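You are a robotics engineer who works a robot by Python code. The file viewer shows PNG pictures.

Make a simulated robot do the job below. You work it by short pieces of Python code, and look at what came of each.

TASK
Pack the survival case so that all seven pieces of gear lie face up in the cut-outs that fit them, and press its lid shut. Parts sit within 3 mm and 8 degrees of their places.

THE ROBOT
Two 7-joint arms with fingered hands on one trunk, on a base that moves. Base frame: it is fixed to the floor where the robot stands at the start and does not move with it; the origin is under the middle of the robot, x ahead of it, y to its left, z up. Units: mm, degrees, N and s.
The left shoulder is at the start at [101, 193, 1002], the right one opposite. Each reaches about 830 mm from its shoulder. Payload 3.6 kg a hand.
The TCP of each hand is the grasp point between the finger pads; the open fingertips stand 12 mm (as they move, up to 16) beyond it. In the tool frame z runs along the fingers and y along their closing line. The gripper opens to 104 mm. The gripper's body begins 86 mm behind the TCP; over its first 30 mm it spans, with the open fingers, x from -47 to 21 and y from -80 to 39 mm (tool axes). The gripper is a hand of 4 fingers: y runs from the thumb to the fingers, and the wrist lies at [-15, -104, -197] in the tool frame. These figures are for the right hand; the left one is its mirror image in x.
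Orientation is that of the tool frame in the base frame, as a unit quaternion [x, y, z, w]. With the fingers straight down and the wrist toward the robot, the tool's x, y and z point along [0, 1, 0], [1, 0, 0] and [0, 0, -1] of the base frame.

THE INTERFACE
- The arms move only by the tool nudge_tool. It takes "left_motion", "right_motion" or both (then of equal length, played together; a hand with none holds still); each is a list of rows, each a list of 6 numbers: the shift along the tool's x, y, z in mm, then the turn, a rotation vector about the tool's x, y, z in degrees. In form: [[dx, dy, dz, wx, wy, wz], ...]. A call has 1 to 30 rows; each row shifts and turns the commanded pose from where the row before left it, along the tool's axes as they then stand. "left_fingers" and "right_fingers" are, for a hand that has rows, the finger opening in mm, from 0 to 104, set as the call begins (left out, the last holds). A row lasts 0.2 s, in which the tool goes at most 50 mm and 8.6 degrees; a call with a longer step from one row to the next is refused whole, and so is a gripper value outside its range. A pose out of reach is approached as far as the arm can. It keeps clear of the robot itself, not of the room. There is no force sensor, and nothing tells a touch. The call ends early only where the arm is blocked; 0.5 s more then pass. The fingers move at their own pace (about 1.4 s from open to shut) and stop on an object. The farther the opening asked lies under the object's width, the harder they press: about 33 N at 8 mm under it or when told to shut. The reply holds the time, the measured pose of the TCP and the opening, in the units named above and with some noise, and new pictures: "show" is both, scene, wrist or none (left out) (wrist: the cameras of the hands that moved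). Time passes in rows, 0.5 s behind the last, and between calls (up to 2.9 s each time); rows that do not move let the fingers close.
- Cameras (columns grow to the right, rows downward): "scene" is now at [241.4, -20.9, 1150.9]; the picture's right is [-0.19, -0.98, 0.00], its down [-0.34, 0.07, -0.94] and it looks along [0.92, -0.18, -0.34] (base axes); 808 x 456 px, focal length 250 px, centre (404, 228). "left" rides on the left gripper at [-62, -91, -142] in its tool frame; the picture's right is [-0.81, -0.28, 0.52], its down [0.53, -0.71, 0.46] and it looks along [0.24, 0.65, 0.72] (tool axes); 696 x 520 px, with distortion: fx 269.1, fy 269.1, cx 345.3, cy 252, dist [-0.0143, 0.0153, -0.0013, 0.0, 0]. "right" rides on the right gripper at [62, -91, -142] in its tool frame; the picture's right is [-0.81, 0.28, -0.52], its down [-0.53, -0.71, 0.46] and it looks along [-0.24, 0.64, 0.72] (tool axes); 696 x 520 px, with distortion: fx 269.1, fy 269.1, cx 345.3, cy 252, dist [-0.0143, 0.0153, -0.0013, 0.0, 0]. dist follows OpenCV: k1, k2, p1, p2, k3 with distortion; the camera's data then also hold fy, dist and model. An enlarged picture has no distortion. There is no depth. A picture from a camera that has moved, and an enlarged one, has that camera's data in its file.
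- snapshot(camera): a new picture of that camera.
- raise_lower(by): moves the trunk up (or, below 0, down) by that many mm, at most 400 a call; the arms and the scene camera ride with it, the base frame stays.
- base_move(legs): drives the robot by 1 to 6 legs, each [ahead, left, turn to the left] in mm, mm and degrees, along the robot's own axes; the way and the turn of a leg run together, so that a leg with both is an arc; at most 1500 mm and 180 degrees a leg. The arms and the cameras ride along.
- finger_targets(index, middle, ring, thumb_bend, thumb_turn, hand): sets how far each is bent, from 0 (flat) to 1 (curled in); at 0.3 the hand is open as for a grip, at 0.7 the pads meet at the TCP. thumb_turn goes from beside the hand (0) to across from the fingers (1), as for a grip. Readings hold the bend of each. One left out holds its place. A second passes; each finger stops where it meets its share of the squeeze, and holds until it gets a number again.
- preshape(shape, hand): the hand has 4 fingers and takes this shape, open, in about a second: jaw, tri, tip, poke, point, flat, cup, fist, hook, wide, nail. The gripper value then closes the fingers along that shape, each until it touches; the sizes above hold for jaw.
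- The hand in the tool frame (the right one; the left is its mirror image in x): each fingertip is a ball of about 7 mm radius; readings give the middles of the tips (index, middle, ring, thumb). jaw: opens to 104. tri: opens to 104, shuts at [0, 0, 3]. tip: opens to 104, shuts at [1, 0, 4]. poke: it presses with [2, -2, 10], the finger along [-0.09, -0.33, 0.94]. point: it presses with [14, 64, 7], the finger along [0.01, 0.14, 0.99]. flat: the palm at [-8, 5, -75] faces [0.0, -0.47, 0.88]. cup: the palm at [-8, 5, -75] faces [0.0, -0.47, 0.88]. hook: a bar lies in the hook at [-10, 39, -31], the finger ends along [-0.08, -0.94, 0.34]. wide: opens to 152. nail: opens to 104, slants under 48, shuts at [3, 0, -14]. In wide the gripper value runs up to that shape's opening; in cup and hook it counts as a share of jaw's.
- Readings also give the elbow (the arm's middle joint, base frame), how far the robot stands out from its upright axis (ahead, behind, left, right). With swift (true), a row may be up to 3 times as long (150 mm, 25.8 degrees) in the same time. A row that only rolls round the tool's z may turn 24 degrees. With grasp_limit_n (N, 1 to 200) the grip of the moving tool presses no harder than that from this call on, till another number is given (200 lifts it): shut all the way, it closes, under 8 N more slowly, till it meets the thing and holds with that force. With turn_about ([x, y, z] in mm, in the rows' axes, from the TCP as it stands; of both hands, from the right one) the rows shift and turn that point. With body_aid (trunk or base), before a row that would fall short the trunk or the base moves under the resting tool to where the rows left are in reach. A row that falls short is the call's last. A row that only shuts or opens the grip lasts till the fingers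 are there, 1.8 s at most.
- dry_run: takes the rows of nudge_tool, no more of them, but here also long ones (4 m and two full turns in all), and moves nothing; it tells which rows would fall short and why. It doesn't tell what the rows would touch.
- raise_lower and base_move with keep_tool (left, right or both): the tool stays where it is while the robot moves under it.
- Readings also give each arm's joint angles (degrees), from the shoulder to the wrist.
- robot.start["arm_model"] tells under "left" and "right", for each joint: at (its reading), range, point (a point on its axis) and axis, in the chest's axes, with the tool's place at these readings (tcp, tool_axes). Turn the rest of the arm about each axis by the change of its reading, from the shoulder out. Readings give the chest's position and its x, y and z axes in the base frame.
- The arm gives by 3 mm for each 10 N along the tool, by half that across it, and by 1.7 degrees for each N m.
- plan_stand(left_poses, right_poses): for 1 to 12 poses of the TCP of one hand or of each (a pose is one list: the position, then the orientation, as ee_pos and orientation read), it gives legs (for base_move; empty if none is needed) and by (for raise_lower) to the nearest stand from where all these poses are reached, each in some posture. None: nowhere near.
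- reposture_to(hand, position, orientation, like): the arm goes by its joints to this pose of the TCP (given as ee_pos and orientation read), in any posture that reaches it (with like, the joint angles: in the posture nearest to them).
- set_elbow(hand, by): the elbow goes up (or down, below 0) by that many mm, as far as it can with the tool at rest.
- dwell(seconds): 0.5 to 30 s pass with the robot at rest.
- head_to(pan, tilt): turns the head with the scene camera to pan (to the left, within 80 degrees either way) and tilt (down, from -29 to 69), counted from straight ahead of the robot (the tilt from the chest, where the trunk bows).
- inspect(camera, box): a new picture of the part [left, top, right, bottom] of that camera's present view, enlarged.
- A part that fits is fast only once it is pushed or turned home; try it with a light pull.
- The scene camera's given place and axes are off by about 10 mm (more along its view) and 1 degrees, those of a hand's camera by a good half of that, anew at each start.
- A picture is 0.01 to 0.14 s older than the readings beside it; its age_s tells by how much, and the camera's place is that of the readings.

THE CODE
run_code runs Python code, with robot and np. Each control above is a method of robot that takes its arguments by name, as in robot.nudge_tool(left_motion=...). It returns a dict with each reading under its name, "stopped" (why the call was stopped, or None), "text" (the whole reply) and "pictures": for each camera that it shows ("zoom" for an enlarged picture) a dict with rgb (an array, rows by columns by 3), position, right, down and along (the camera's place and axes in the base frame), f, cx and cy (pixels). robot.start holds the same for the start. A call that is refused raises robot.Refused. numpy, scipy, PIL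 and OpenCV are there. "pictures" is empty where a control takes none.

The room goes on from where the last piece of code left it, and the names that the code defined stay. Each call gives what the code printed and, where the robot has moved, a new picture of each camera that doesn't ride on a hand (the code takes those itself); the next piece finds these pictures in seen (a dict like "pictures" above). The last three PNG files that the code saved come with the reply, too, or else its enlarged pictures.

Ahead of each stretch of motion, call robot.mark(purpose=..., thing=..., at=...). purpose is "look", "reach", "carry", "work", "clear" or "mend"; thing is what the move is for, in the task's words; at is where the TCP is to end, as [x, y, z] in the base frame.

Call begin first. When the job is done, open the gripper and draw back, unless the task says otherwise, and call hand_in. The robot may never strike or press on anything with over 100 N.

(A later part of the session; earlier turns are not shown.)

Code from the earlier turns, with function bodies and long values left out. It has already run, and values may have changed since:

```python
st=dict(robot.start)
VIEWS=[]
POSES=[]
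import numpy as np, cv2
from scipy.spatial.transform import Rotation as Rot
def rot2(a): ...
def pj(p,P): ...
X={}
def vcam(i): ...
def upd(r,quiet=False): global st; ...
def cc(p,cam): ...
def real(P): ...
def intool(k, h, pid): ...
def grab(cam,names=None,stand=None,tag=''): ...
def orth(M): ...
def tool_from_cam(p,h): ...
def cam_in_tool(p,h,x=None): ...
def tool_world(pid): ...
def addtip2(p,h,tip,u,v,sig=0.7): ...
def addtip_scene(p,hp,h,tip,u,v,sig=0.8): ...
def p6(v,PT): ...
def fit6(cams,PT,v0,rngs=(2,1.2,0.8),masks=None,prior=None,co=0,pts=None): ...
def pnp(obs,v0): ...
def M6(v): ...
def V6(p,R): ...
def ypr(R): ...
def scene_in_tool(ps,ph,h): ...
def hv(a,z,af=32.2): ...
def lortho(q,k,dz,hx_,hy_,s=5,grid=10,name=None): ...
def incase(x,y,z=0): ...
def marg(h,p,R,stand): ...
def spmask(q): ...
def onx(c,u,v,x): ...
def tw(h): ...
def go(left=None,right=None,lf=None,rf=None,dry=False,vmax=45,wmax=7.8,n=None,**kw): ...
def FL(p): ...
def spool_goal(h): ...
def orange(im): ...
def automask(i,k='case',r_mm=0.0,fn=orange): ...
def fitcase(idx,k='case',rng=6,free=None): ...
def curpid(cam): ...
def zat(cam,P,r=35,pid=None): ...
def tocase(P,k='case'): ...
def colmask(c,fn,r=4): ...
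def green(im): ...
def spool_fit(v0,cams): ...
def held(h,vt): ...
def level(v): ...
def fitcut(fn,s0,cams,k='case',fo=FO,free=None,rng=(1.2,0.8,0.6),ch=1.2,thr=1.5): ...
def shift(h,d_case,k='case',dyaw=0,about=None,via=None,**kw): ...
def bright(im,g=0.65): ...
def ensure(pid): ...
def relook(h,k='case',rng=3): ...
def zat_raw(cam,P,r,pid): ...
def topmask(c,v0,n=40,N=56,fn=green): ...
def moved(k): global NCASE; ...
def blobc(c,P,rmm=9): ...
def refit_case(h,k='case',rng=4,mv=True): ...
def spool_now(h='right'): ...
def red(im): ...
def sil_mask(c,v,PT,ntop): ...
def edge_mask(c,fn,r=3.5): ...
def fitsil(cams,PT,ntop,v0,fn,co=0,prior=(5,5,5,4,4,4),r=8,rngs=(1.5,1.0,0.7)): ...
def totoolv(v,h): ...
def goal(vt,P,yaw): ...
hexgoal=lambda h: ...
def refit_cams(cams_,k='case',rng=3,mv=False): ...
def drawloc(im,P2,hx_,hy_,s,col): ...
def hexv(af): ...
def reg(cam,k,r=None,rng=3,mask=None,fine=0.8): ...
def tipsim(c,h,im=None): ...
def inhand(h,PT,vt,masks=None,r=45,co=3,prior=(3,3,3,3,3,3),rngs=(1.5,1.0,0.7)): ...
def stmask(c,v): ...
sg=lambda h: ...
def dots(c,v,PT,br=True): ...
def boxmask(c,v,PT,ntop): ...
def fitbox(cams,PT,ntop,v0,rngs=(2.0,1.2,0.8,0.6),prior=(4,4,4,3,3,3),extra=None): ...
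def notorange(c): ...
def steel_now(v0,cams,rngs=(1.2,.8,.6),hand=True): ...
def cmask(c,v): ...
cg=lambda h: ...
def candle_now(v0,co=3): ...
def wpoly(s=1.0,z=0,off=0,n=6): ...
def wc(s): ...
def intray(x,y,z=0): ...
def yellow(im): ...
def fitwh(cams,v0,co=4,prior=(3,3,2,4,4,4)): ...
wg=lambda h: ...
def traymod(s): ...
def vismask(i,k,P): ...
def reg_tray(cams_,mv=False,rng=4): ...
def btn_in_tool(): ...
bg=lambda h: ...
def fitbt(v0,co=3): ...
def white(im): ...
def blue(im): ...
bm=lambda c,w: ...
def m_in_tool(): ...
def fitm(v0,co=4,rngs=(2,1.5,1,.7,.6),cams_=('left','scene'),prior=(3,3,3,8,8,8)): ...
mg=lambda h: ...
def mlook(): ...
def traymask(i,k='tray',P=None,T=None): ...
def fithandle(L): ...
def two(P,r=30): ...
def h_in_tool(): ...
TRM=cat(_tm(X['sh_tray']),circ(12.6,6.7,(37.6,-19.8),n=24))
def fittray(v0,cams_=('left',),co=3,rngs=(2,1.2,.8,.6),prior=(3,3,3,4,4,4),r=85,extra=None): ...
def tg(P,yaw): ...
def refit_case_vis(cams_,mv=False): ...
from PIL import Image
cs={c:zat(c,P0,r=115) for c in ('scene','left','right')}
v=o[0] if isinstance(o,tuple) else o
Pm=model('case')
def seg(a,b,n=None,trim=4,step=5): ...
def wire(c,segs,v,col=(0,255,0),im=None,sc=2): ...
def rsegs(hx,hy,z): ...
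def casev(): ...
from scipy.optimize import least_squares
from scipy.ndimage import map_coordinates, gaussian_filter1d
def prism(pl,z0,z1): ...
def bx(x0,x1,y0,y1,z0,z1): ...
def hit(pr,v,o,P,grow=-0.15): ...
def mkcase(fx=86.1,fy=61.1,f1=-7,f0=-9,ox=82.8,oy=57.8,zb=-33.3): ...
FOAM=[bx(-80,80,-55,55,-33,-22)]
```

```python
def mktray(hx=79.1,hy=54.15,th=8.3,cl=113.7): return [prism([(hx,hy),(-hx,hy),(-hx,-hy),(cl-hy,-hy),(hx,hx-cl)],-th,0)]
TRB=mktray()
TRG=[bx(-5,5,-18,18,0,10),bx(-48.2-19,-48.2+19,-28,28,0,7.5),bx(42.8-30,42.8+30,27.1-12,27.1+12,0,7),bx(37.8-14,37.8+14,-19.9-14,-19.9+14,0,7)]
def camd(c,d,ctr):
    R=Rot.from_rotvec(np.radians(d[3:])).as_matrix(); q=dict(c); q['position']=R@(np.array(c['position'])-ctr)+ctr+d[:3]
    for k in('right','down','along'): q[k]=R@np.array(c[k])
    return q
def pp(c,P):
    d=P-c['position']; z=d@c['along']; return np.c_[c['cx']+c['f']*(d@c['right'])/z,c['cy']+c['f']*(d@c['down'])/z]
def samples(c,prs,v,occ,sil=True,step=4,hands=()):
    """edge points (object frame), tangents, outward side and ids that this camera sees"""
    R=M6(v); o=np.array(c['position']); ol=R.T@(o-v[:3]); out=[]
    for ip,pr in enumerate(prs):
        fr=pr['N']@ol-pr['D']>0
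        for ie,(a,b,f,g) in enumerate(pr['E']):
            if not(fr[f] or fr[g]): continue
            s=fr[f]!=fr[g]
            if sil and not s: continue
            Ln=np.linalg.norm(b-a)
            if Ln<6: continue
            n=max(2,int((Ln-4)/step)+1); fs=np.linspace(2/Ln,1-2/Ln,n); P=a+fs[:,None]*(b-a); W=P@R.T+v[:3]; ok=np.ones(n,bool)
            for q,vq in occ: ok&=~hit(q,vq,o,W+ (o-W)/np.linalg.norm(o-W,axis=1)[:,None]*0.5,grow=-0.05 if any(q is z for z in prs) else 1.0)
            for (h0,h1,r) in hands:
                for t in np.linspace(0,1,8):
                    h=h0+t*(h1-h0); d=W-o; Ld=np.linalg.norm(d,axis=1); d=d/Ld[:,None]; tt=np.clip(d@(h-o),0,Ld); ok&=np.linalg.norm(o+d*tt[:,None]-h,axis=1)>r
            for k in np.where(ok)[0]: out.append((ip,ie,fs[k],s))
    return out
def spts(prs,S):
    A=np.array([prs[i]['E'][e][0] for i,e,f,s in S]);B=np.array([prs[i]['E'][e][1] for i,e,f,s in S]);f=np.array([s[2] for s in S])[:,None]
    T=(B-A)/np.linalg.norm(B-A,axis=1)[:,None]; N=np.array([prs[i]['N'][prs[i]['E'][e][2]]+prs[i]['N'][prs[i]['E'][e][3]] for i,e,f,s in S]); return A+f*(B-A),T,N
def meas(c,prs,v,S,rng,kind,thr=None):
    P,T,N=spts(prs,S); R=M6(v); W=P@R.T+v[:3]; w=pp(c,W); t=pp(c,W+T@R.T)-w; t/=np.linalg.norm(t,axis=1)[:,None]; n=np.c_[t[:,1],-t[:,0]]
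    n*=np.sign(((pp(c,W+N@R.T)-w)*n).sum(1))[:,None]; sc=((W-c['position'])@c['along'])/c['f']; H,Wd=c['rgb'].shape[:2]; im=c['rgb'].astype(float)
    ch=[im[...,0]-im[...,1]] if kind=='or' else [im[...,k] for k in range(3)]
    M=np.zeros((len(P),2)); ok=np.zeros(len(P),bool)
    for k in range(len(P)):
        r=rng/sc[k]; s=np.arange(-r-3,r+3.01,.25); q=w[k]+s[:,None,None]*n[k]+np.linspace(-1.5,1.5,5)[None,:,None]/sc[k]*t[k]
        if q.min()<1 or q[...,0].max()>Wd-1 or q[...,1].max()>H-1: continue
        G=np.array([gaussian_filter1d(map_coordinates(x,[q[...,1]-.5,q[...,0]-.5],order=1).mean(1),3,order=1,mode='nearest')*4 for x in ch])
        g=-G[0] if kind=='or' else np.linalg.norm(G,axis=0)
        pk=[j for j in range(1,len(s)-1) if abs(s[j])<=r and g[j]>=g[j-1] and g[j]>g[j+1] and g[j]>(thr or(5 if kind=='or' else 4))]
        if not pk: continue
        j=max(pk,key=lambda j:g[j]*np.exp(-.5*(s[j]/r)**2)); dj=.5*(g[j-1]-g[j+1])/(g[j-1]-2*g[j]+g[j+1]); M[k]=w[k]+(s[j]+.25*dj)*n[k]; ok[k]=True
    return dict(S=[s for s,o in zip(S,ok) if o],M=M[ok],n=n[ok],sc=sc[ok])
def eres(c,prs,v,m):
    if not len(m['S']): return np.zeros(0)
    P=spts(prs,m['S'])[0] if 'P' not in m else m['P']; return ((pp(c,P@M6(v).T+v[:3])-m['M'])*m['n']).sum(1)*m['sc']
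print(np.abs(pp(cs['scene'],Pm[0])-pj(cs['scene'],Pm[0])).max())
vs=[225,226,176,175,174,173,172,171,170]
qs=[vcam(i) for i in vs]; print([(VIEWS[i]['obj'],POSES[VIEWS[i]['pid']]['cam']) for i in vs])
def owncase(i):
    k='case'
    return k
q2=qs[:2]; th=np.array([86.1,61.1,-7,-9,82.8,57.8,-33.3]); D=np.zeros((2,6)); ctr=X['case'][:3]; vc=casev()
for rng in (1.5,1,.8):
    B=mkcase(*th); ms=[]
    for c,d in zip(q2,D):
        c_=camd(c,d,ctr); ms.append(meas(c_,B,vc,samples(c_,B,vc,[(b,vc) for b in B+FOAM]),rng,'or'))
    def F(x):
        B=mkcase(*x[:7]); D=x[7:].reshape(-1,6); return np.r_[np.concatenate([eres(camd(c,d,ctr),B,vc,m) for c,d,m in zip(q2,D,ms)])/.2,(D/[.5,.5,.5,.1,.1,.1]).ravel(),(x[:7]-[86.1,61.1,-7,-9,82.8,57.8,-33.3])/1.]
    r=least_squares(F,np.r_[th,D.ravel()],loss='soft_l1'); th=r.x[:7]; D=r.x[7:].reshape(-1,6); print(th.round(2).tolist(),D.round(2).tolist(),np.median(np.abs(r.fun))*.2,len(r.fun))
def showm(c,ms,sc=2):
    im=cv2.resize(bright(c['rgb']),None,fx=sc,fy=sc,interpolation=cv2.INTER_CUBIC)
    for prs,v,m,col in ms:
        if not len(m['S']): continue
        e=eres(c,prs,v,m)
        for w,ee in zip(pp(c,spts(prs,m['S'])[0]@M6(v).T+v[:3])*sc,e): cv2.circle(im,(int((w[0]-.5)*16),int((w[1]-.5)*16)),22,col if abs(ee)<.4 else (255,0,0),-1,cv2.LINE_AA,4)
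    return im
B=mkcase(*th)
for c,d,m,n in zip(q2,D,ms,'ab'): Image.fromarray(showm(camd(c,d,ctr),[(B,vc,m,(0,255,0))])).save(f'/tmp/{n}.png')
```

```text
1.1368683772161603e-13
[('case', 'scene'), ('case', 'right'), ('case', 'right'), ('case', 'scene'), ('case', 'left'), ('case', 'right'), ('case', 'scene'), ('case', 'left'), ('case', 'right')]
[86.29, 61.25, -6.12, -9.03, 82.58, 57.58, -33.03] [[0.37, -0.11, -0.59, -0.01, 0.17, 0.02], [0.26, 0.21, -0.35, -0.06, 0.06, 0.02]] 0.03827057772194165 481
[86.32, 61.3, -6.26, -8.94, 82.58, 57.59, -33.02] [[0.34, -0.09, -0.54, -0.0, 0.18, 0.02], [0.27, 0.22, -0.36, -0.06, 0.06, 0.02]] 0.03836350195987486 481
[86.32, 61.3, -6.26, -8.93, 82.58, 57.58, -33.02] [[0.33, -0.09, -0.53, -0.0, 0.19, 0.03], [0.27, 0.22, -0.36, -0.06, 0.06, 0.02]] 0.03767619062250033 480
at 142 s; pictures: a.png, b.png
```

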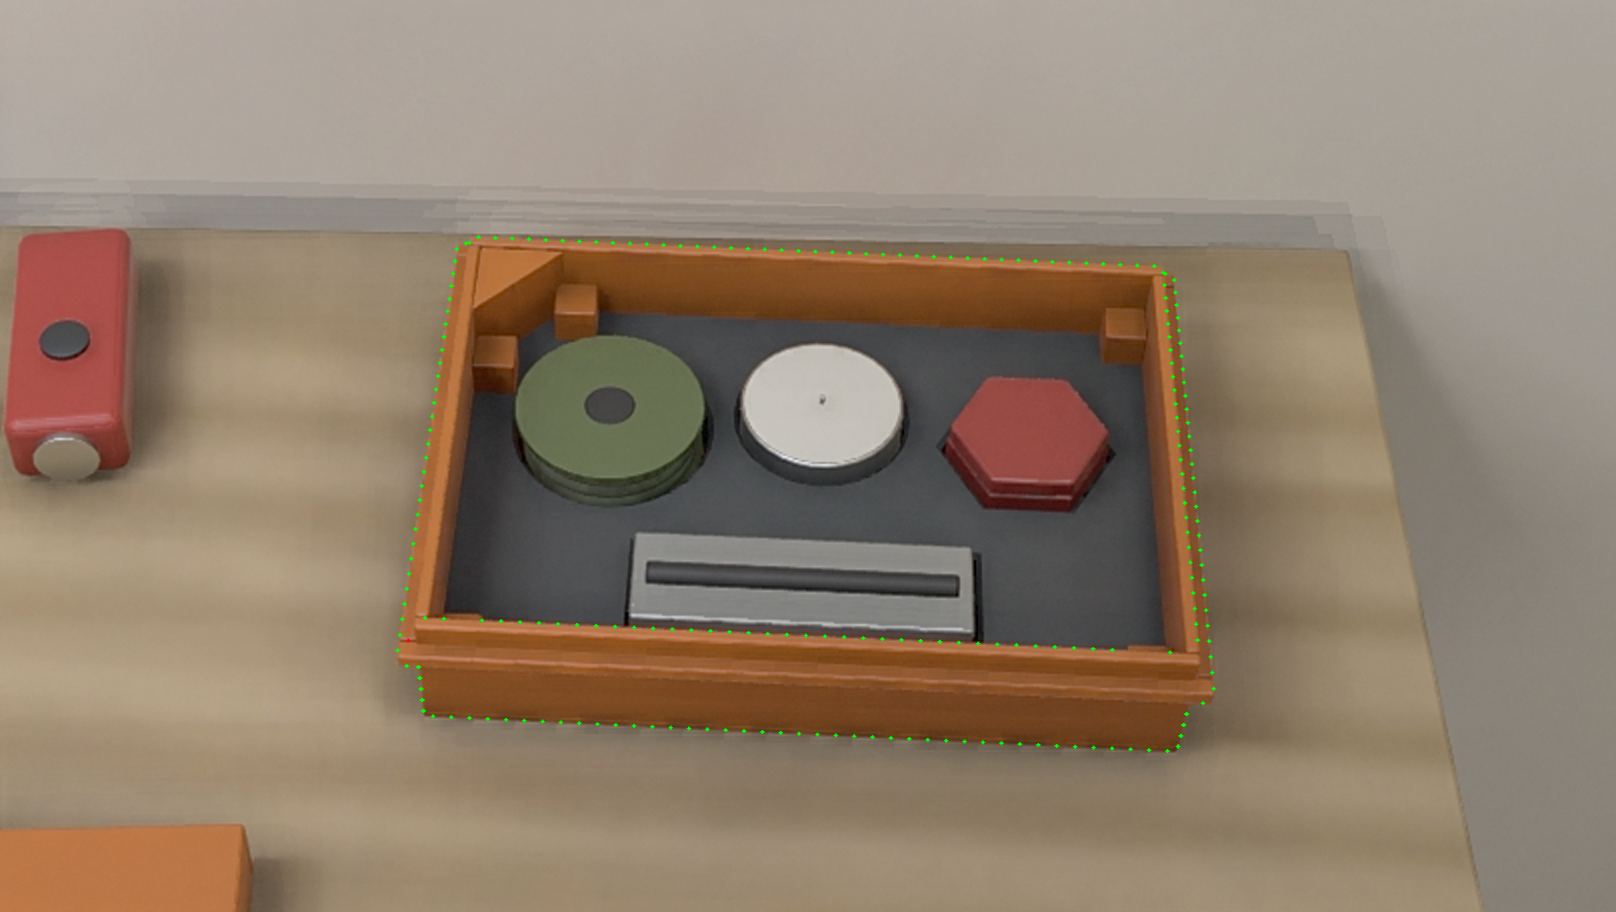

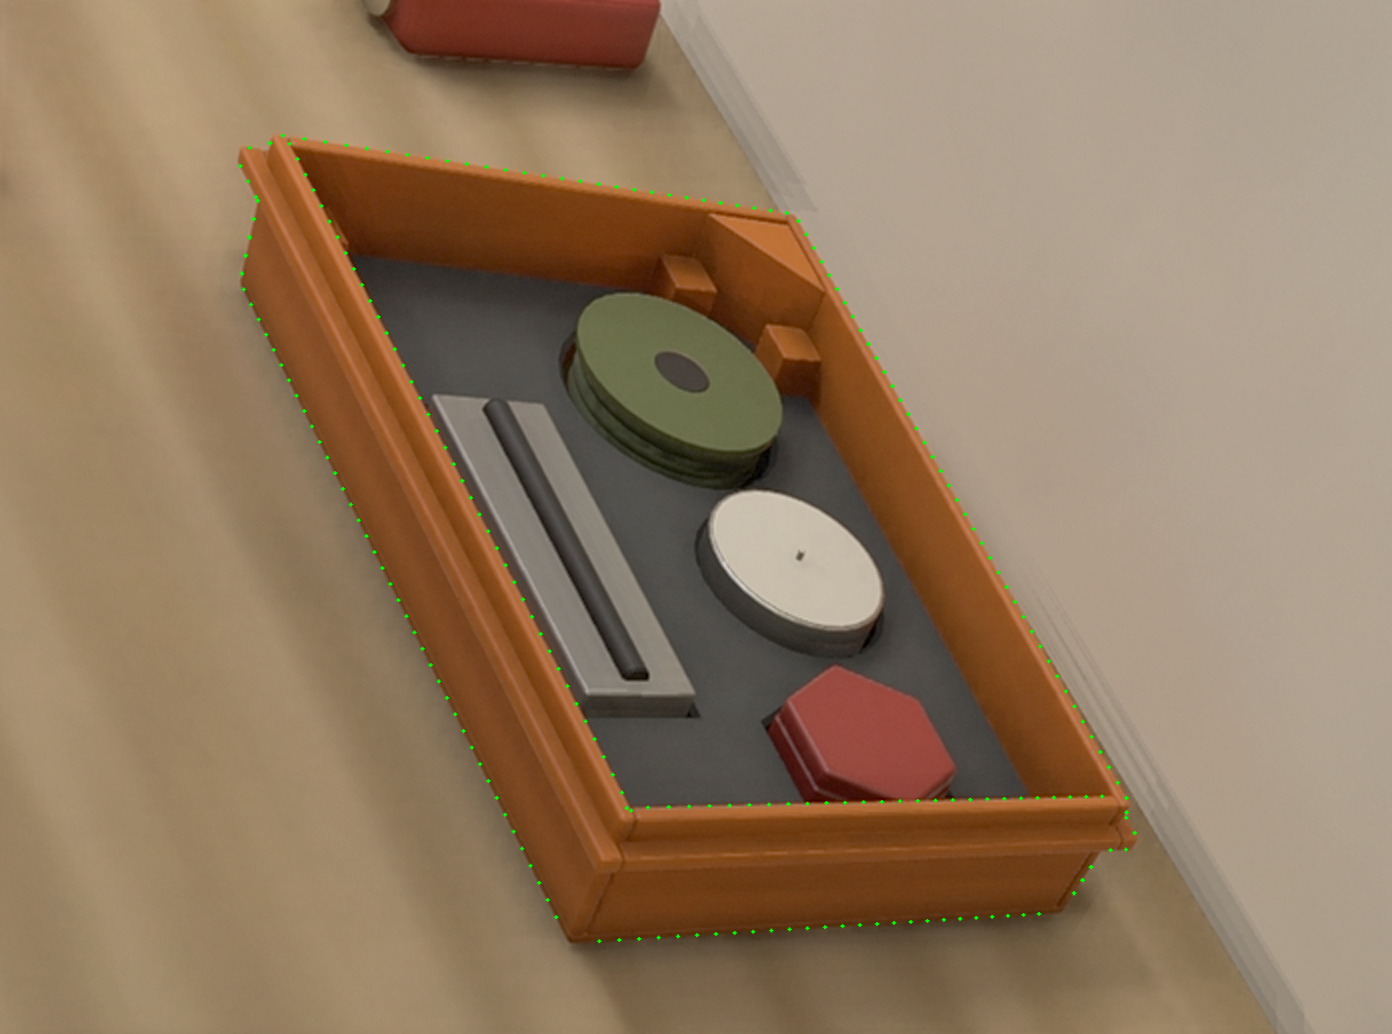

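```python
CASEB=mkcase(*th)
def handcaps(h='left'):
    p,R=tw(h); return [(p+R@np.array([0,0,-12.]),p+R@np.array([0,0,-150.]),24),(p+R@np.array([8,30,-35.]),p+R@np.array([10,30,-150.]),38),(p+R@np.array([0,-40,-50.]),p+R@np.array([0,-50,-150.]),32)]
def dv(v,d): return V6(v[:3]+d[:3],Rot.from_rotvec(np.radians(d[3:])).as_matrix()@M6(v))
def joint(v,prs,extra,kind='tray',cams_=('scene','left','right'),rngs=(3,2,1.2,.8),r=105,hands=None,show=True,cq=None,vc=None,sil=False,pc=(1.5,.25),case=True):
    vc=casev() if vc is None else vc; ctr=vc[:3].copy() if case else v[:3].copy(); hands=handcaps() if hands is None else hands
    cq=cq or [zat(c,(ctr+v[:3])/2,r=r) for c in cams_]; D=np.zeros((len(cq),6)); dc=np.zeros(3)
    def VC(dc): return dv(vc,np.array([dc[0],dc[1],0,0,0,dc[2]]))
    for rng in rngs:
        ms=[]; v_c=VC(dc)
        for c,d in zip(cq,D):
            c_=camd(c,d,ctr); occ=[(b,v_c) for b in CASEB+FOAM]+[(b,v) for b in prs+extra]
            S=samples(c_,CASEB,v_c,occ,hands=hands) if case else []
            a=meas(c_,CASEB,v_c,S,rng,'or') if S else dict(S=[])
            b=meas(c_,prs,v,samples(c_,prs,v,occ,sil=sil,hands=hands),rng,kind)
            for m,pr in((a,CASEB),(b,prs)):
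                if m['S']: m['P']=spts(pr,m['S'])[0]
            ms.append((a,b))
        def F(x):
            vv=dv(v,x[:6]); D=x[9:].reshape(-1,6); o=[]; v_c=VC(x[6:9])
            for c,d,(a,b) in zip(cq,D,ms): c_=camd(c,d,ctr); o+=[eres(c_,CASEB,v_c,a)/.2,eres(c_,prs,vv,b)/.2]
            return np.r_[np.concatenate(o),(D/([pc[0]]*3+[pc[1]]*3)).ravel()*2,x[:6]/5,x[6:9]/3]
        s=least_squares(F,np.r_[np.zeros(6),dc,D.ravel()],loss='cauchy' if rng<1.5 else 'soft_l1'); v=dv(v,s.x[:6]); dc=s.x[6:9]; D=s.x[9:].reshape(-1,6)
    v_c=VC(dc); Rc=M6(v_c); rel=V6(Rc.T@(v[:3]-v_c[:3]),Rc.T@M6(v))
    print('rel',rel.round(2).tolist(),'dcase',dc.round(2).tolist(),'med',round(np.median(np.abs(s.fun))*.2,3)); print('D',D.round(2).tolist())
    print([(len(a['S']),len(b['S'])) for a,b in ms])
    if show:
        for c,d,(a,b),n in zip(cq,D,ms,cams_): Image.fromarray(showm(camd(c,d,ctr),[(CASEB,v_c,a,(0,255,0)),(prs,v,b,(0,255,255))],sc=1.5)).save(f'/tmp/z_{n}.png')
    return dict(v=v,vc=v_c,rel=rel,D=D,cq=cq,ms=ms,ctr=ctr)
VIEWS[233]['mask']={'case':np.zeros(96,bool)}; X[('d',155)]=np.zeros(6)
J=joint(v,TRB,TRG)
```

```text
rel [-0.38, 1.17, 19.86, 2.82, -1.82, -5.44] dcase [-0.86, -0.5, -0.05] med 0.066
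D [[-0.38, -0.31, -0.68, 0.04, 0.17, 0.01], [0.78, 0.48, -0.12, 0.15, -0.25, -0.02], [-0.02, -0.04, -0.95, -0.01, 0.09, 0.01]]
[(130, 132), (85, 143), (104, 160)]
at 142 s; pictures: z_scene.png, z_left.png, z_right.png
```

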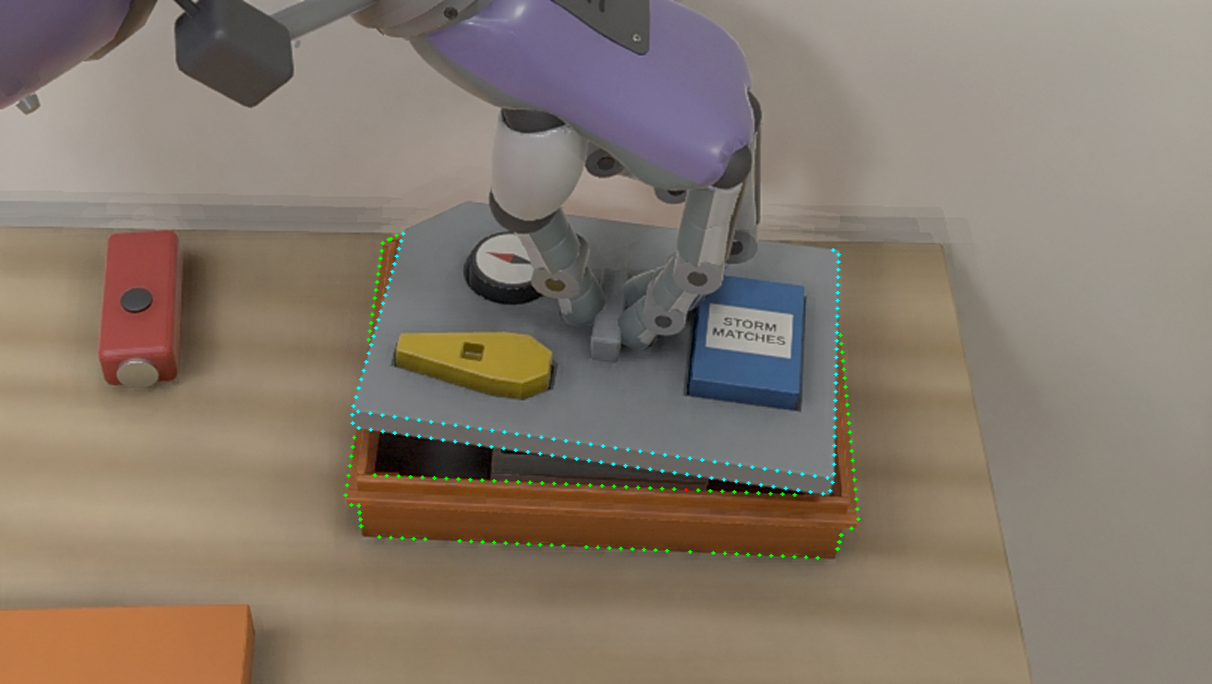

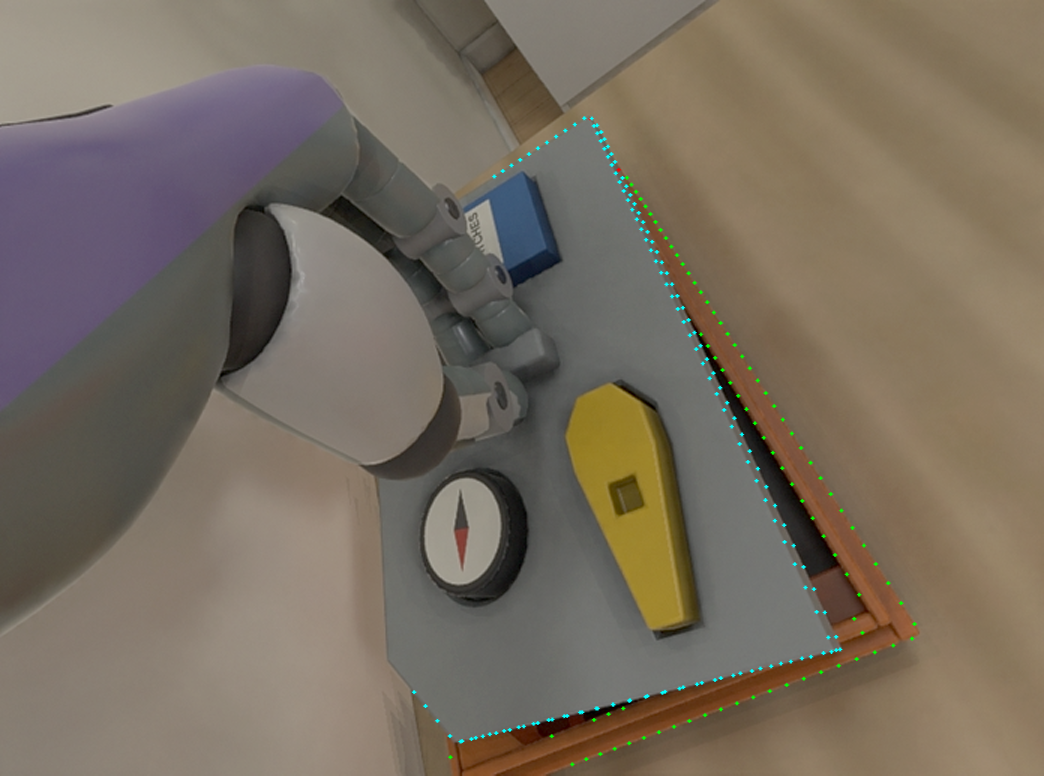

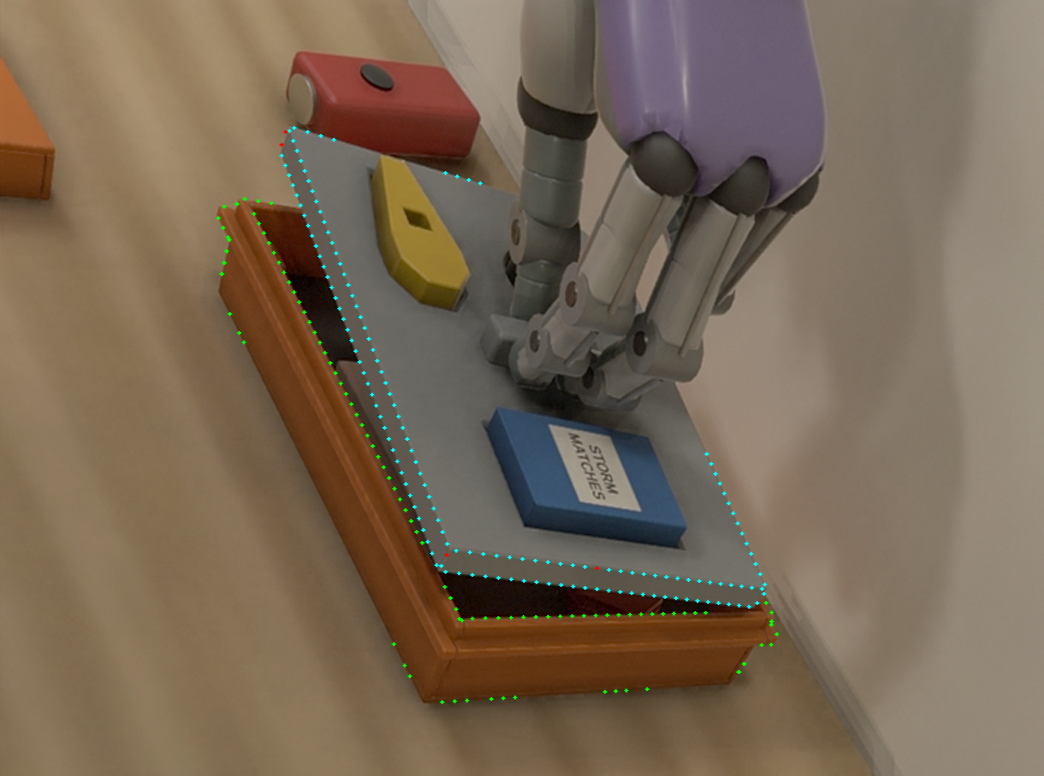

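```python
def aim(J,tgt,h='left',gain=1.0):
    """tool pose that puts the held thing at tgt (6-vector in the case frame)"""
    p,R=tw(h); v=J['v']; vc=J['vc']; Rc=M6(vc); tgt=np.array(tgt,float)
    Pg=vc[:3]+Rc@tgt[:3]; Rg=Rc@M6(tgt); dR=Rg@M6(v).T
    return dR@(p-v[:3])+Pg,dR@R,V6(Pg,Rg)
g,Rg,vg=aim(J,[0,0,12,0,0,0]); print(g,tw('left')[0])
go(left=[(g,Rg)],dry=True,n=4)
robot.mark(purpose='carry',thing='tray',at=FL(g))
go(left=[(g,Rg)],n=4)
J=joint(vg,TRB,TRG)
```

```text
[ 659.4 -775.6  858.8] [ 658.6 -775.9  866.7]
4 rows: every row is in reach
left at [ 661.4 -774.6  858.4] err [ 2.   1.  -0.4] [0.22, -0.07, -0.18] open 4.7 tips [[-7.0, 6.3, 3.7], [8.5, 8.5, 3.8], [25.7, -3.7, -65.8], [1.5, -12.4, 1.2]] 
   q [99.6, 19.0, -86.7, 65.0, 105.2, -52.4, -53.7] el [531.5, -434.0, 1102.4]
rel [0.92, -1.23, 11.7, -1.52, 0.1, 2.16] dcase [-0.67, -0.15, -0.04] med 0.066
D [[0.02, -0.07, -0.53, 0.05, 0.09, 0.02], [0.53, 0.05, -0.38, 0.32, 0.08, -0.03], [-0.45, 0.03, -1.02, -0.07, 0.13, 0.01]]
[(146, 131), (113, 137), (140, 158)]
at 144 s; pictures: scene, z_scene.png, z_left.png, z_right.png
```

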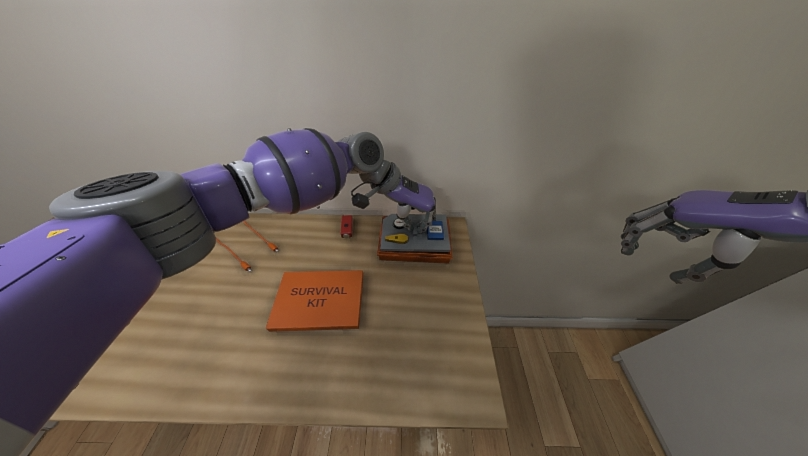

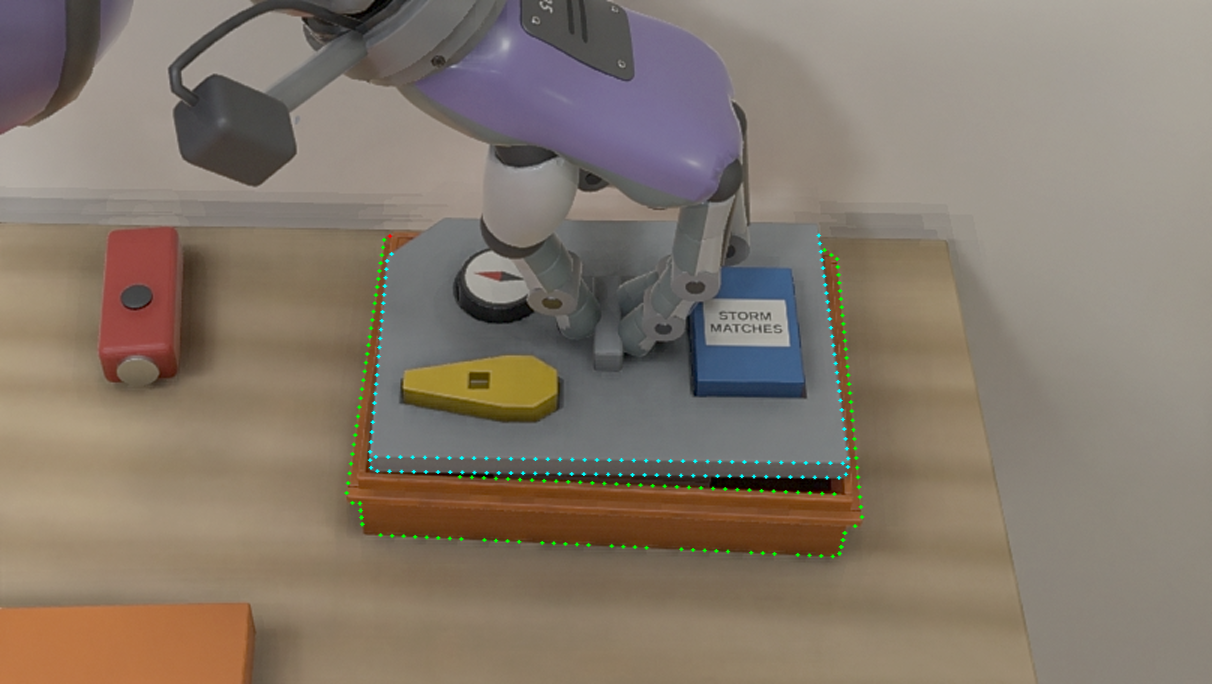

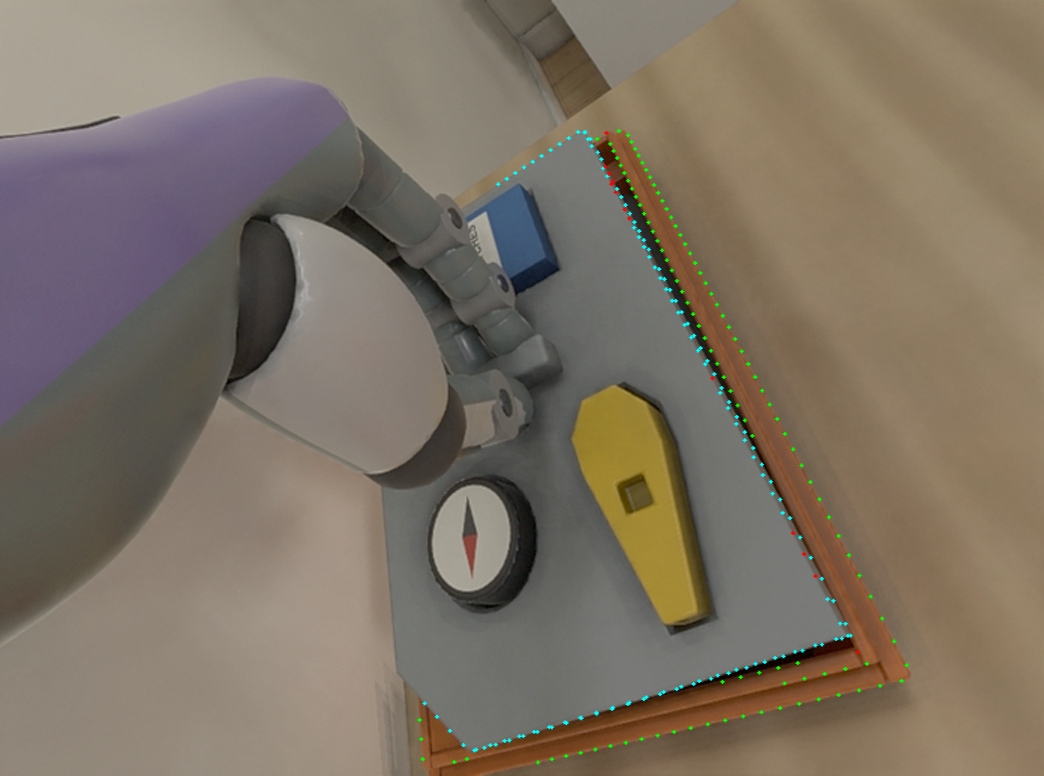

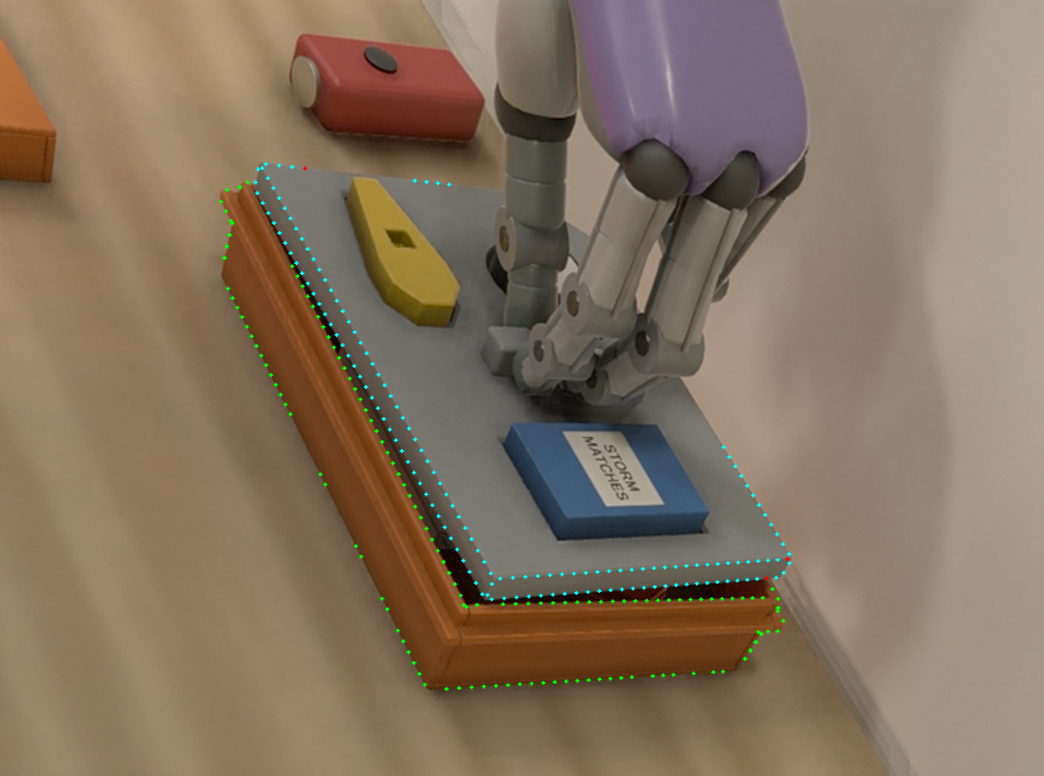

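```python
J=joint(J['v'],TRB,TRG,rngs=(2,1.2,.8),show=False)
r=robot.snapshot(camera='left'); print(r['text'])
print(totoolv(J['v'],'left'))
print(st['text'] if 'text' in st else st)
```

```text
rel [0.92, -1.21, 11.73, -1.51, 0.09, 2.18] dcase [-0.75, -0.19, -0.04] med 0.063
D [[-0.06, -0.12, -0.56, 0.05, 0.11, 0.02], [0.45, 0.02, -0.36, 0.32, 0.08, -0.04], [-0.25, 0.11, -1.22, -0.05, 0.1, 0.02]]
[(146, 131), (113, 136), (104, 158)]
taken
[   1.9   -1.5   12.4 -129.4  122.     0.2]
time_s: 143.6
left_ee_pos: [661.0, -775.9, 857.9]
left_orientation: [0.994, -0.11, 0.023, 0.018]
left_opening: 4.7
left_shape: tri
left_bend: [0.7, 0.69, 1.0, 0.66, 1.0]
left_fingertips: [[-7.0, 6.3, 3.7], [8.5, 8.5, 3.8], [25.7, -3.7, -65.8], [1.5, -12.4, 1.2]]
left_joint angles: [99.6, 19.0, -86.7, 65.0, 105.2, -52.4, -53.7]
left_elbow: [531.5, -434.0, 1102.4]
right_ee_pos: [395.8, -1046.0, 1001.2]
right_orientation: [0.571, 0.821, 0.002, 0.0]
right_opening: 46.1
right_shape: tri
right_bend: [0.53, 0.52, 0.95, 0.52, 1.0]
right_fingertips: [[8.9, 28.4, 3.4], [-8.7, 30.2, 3.9], [-24.7, -6.4, -55.0], [1.1, -31.1, 3.5]]
right_joint angles: [81.8, 104.1, -59.7, 121.4, 108.7, -47.9, -22.4]
right_elbow: [15.2, -1091.1, 1227.3]
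left joints allow a turn about the tool's z of: [30.0, -20.0]
trunk travel left (down, up): [-420.0, 116.0]
robot x, y, heading: [116.4, -596.6, -15.2]
stands out: [628.0, 260.0, 335.0, 566.0]
chest position: [161.2, -608.1, 1197.4]
chest axes: [[0.8642, -0.2351, -0.4449], [0.2625, 0.9649, -0.0001], [0.4293, -0.1167, 0.8956]]
head pan, tilt: [0.1, 47.9]
at 144 s; pictures: 1208_zoom.png, 1210_zoom.png, 1212_zoom.png
```

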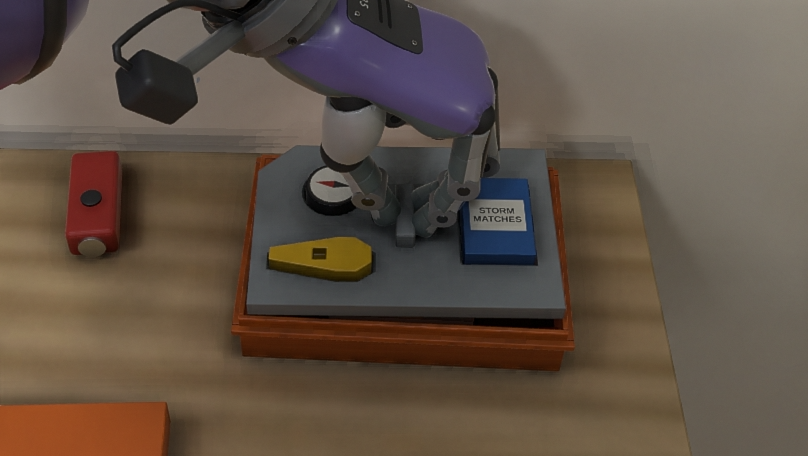

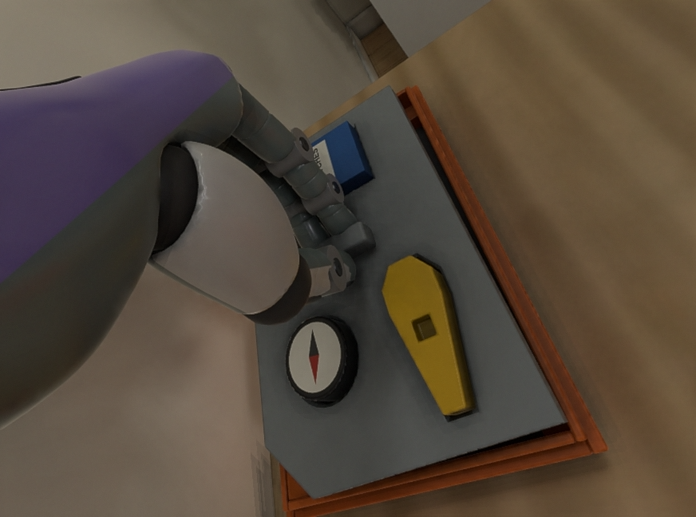

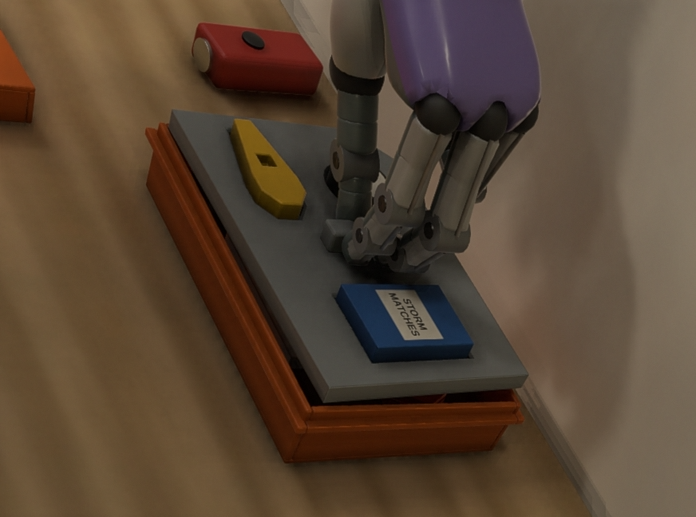

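```python
for k in range(3):
    upd(robot.dwell(seconds=0.5),True); print(st['time_s'],st['left_opening'],st['left_fingertips'])
    J=joint(J['v'],TRB,TRG,rngs=(3,2,1.2,.8),show=(k==2))
```

```text
144.1 4.5 [[-7.0, 6.3, 3.7], [8.5, 8.5, 3.8], [25.7, -3.7, -65.8], [0.6, -11.7, 3.3]]
rel [0.9, -1.07, 11.54, -2.01, 0.55, 3.98] dcase [-0.75, -0.21, -0.03] med 0.069
D [[-0.06, -0.18, -0.54, 0.06, 0.12, 0.01], [0.47, 0.05, -0.31, 0.64, 0.38, -0.03], [-0.26, 0.14, -1.18, -0.09, 0.09, 0.01]]
[(133, 127), (121, 141), (90, 154)]
144.6 4.5 [[-7.0, 6.3, 3.7], [8.5, 8.5, 3.8], [25.7, -3.7, -65.8], [0.6, -11.7, 3.3]]
rel [0.86, -1.08, 11.53, -2.0, 0.55, 3.99] dcase [-0.76, -0.21, -0.03] med 0.07
D [[-0.04, -0.2, -0.6, 0.06, 0.13, 0.01], [0.47, 0.11, -0.31, 0.63, 0.39, -0.03], [-0.29, 0.1, -1.14, -0.09, 0.1, 0.01]]
[(137, 127), (117, 142), (100, 154)]
145.1 4.5 [[-7.0, 6.3, 3.7], [8.5, 8.5, 3.8], [25.7, -3.7, -65.8], [0.6, -11.7, 3.3]]
rel [0.78, -1.06, 11.58, -2.02, 0.56, 3.98] dcase [-0.68, -0.16, -0.04] med 0.071
D [[-0.02, -0.15, -0.53, 0.06, 0.15, 0.01], [0.52, 0.09, -0.38, 0.65, 0.41, -0.03], [-0.36, 0.06, -1.01, -0.09, 0.12, 0.02]]
[(138, 127), (122, 142), (130, 154)]
at 145 s; pictures: scene, z_scene.png, z_left.png, z_right.png
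```

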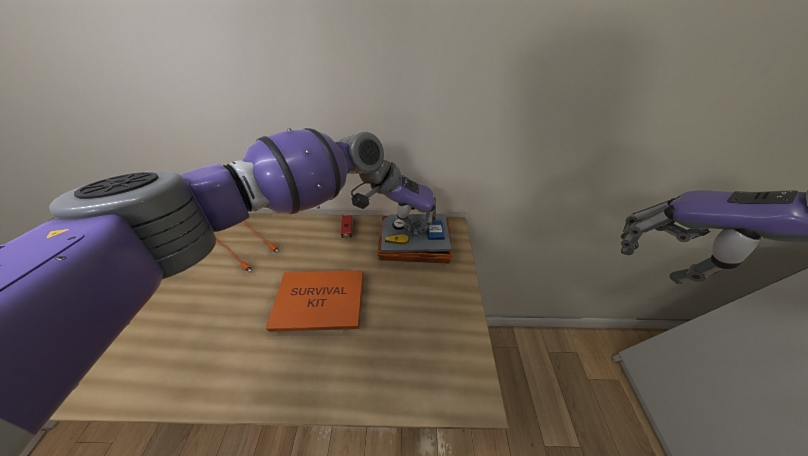

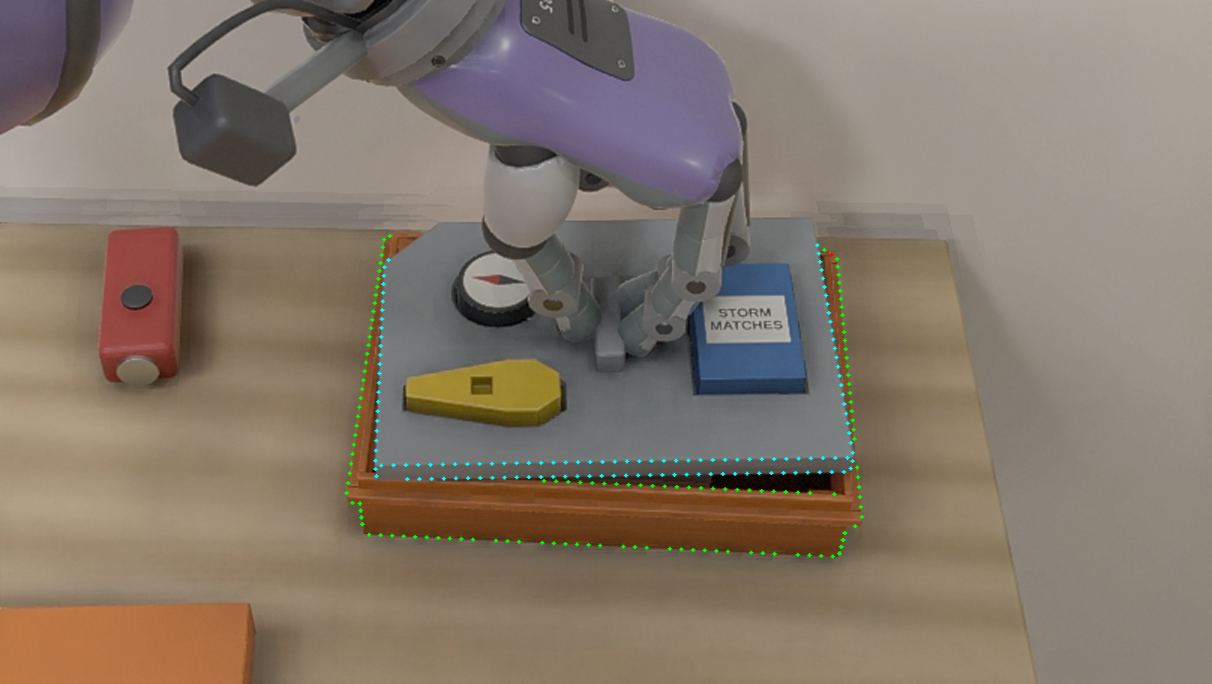

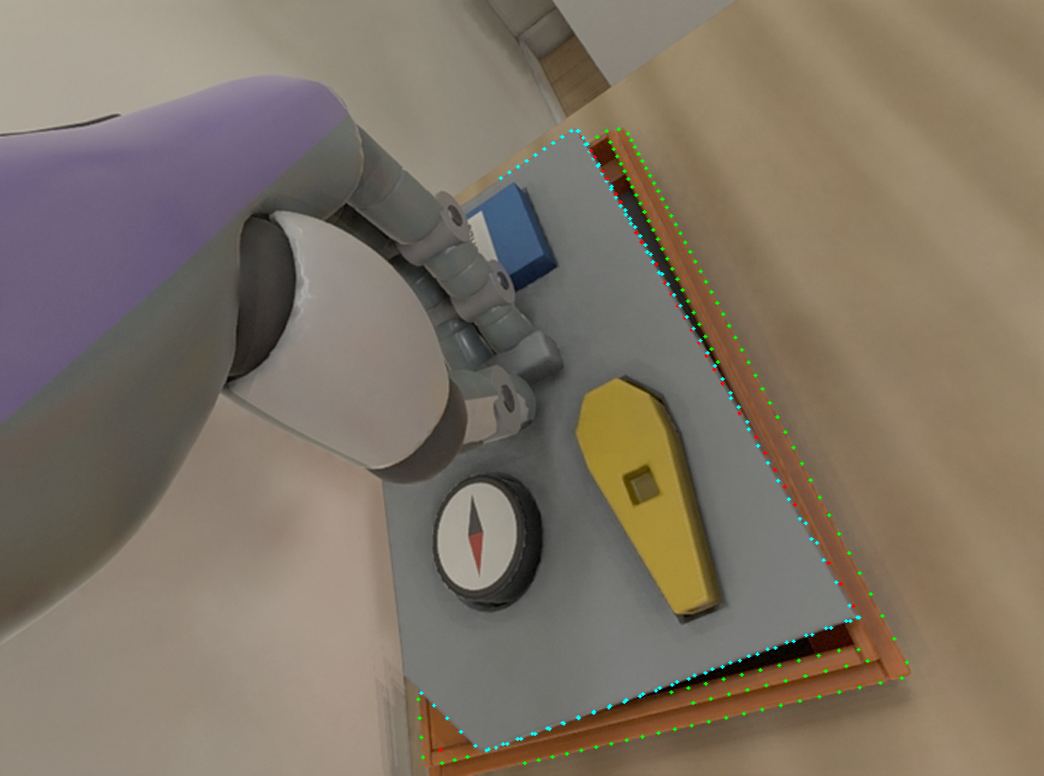

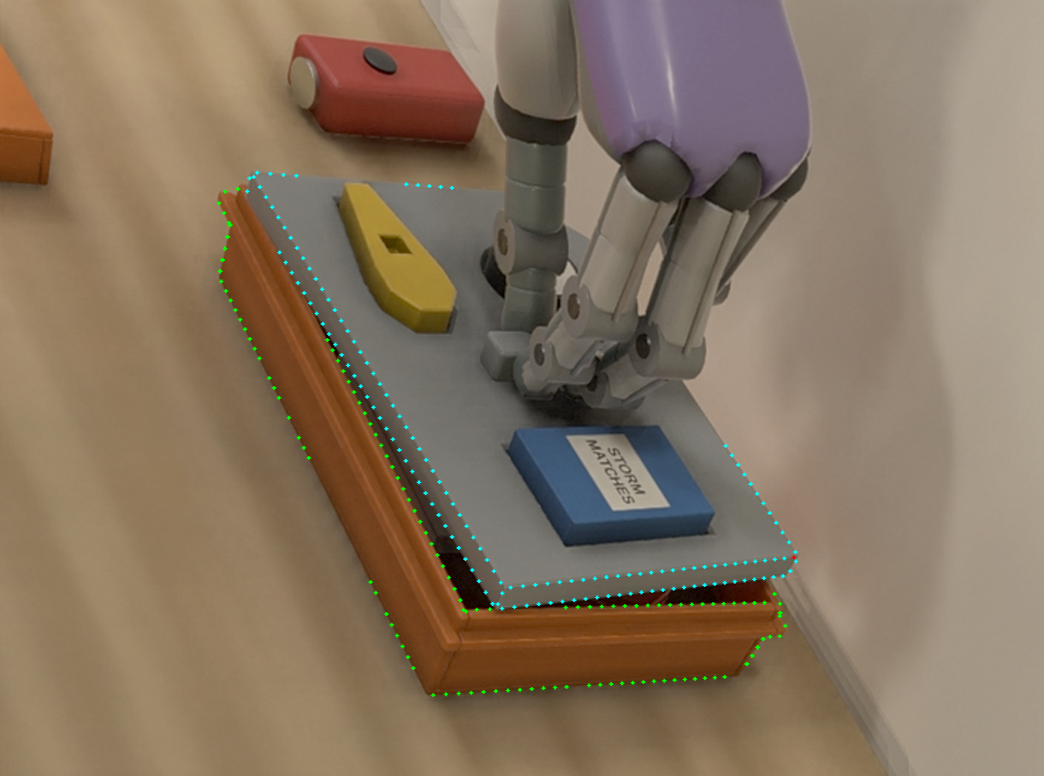

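```python
def J2(v,show=True,**k):
    return joint(v,TRB,TRG,rngs=(3,2,1.2,.8),show=show,**k)
_samples=samples
def samples(c,prs,v,occ,sil=True,step=4,hands=()):
    S=_samples(c,prs,v,occ,sil,step,hands)
    if sil or not S: return S
    # drop inner creases whose face is seen too obliquely
    ol=M6(v).T@(np.array(c['position'])-v[:3]); out=[]
    for s in S:
        pr=prs[s[0]]; a,b,f,g=pr['E'][s[1]]; d=ol-(a+s[2]*(b-a)); d/=np.linalg.norm(d)
        if s[3] or min(pr['N'][f]@d,pr['N'][g]@d)>0.35: out.append(s)
    return out
J=J2(J['v'],show=False)
g,Rg,vg=aim(J,[0.7,-0.8,11.8,0,0,0])
robot.mark(purpose='carry',thing='tray',at=FL(g))
go(left=[(g,Rg)],n=3)
J=J2(vg)
```

```text
rel [0.8, -1.1, 11.53, -1.98, 0.55, 4.02] dcase [-0.77, -0.21, -0.03] med 0.058
D [[-0.06, -0.2, -0.59, 0.06, 0.16, 0.02], [0.45, 0.1, -0.51, 0.07, -0.06, -0.07], [-0.25, 0.1, -1.19, -0.08, 0.12, 0.03]]
[(137, 128), (123, 79), (100, 155)]
left at [ 662.3 -774.6  860. ] err [0.8 0.2 1.2] [-0.02, -0.01, 0.11] open 4.5 tips [[-7.0, 6.3, 3.7], [8.5, 8.5, 3.8], [25.7, -3.7, -65.8], [0.6, -11.7, 3.3]] 
   q [99.6, 16.2, -85.1, 59.0, 108.2, -58.1, -60.0] el [533.3, -446.1, 1103.2]
rel [1.55, -0.79, 12.64, -0.3, 0.02, 0.6] dcase [-0.62, -0.36, -0.05] med 0.057
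D [[0.05, -0.28, -0.49, 0.09, 0.11, 0.03], [0.24, 0.5, -0.99, -0.07, -0.29, -0.03], [-0.25, -0.08, -1.1, -0.04, 0.1, -0.0]]
[(154, 132), (111, 79), (135, 159)]
at 146 s; pictures: scene, z_scene.png, z_left.png, z_right.png
```

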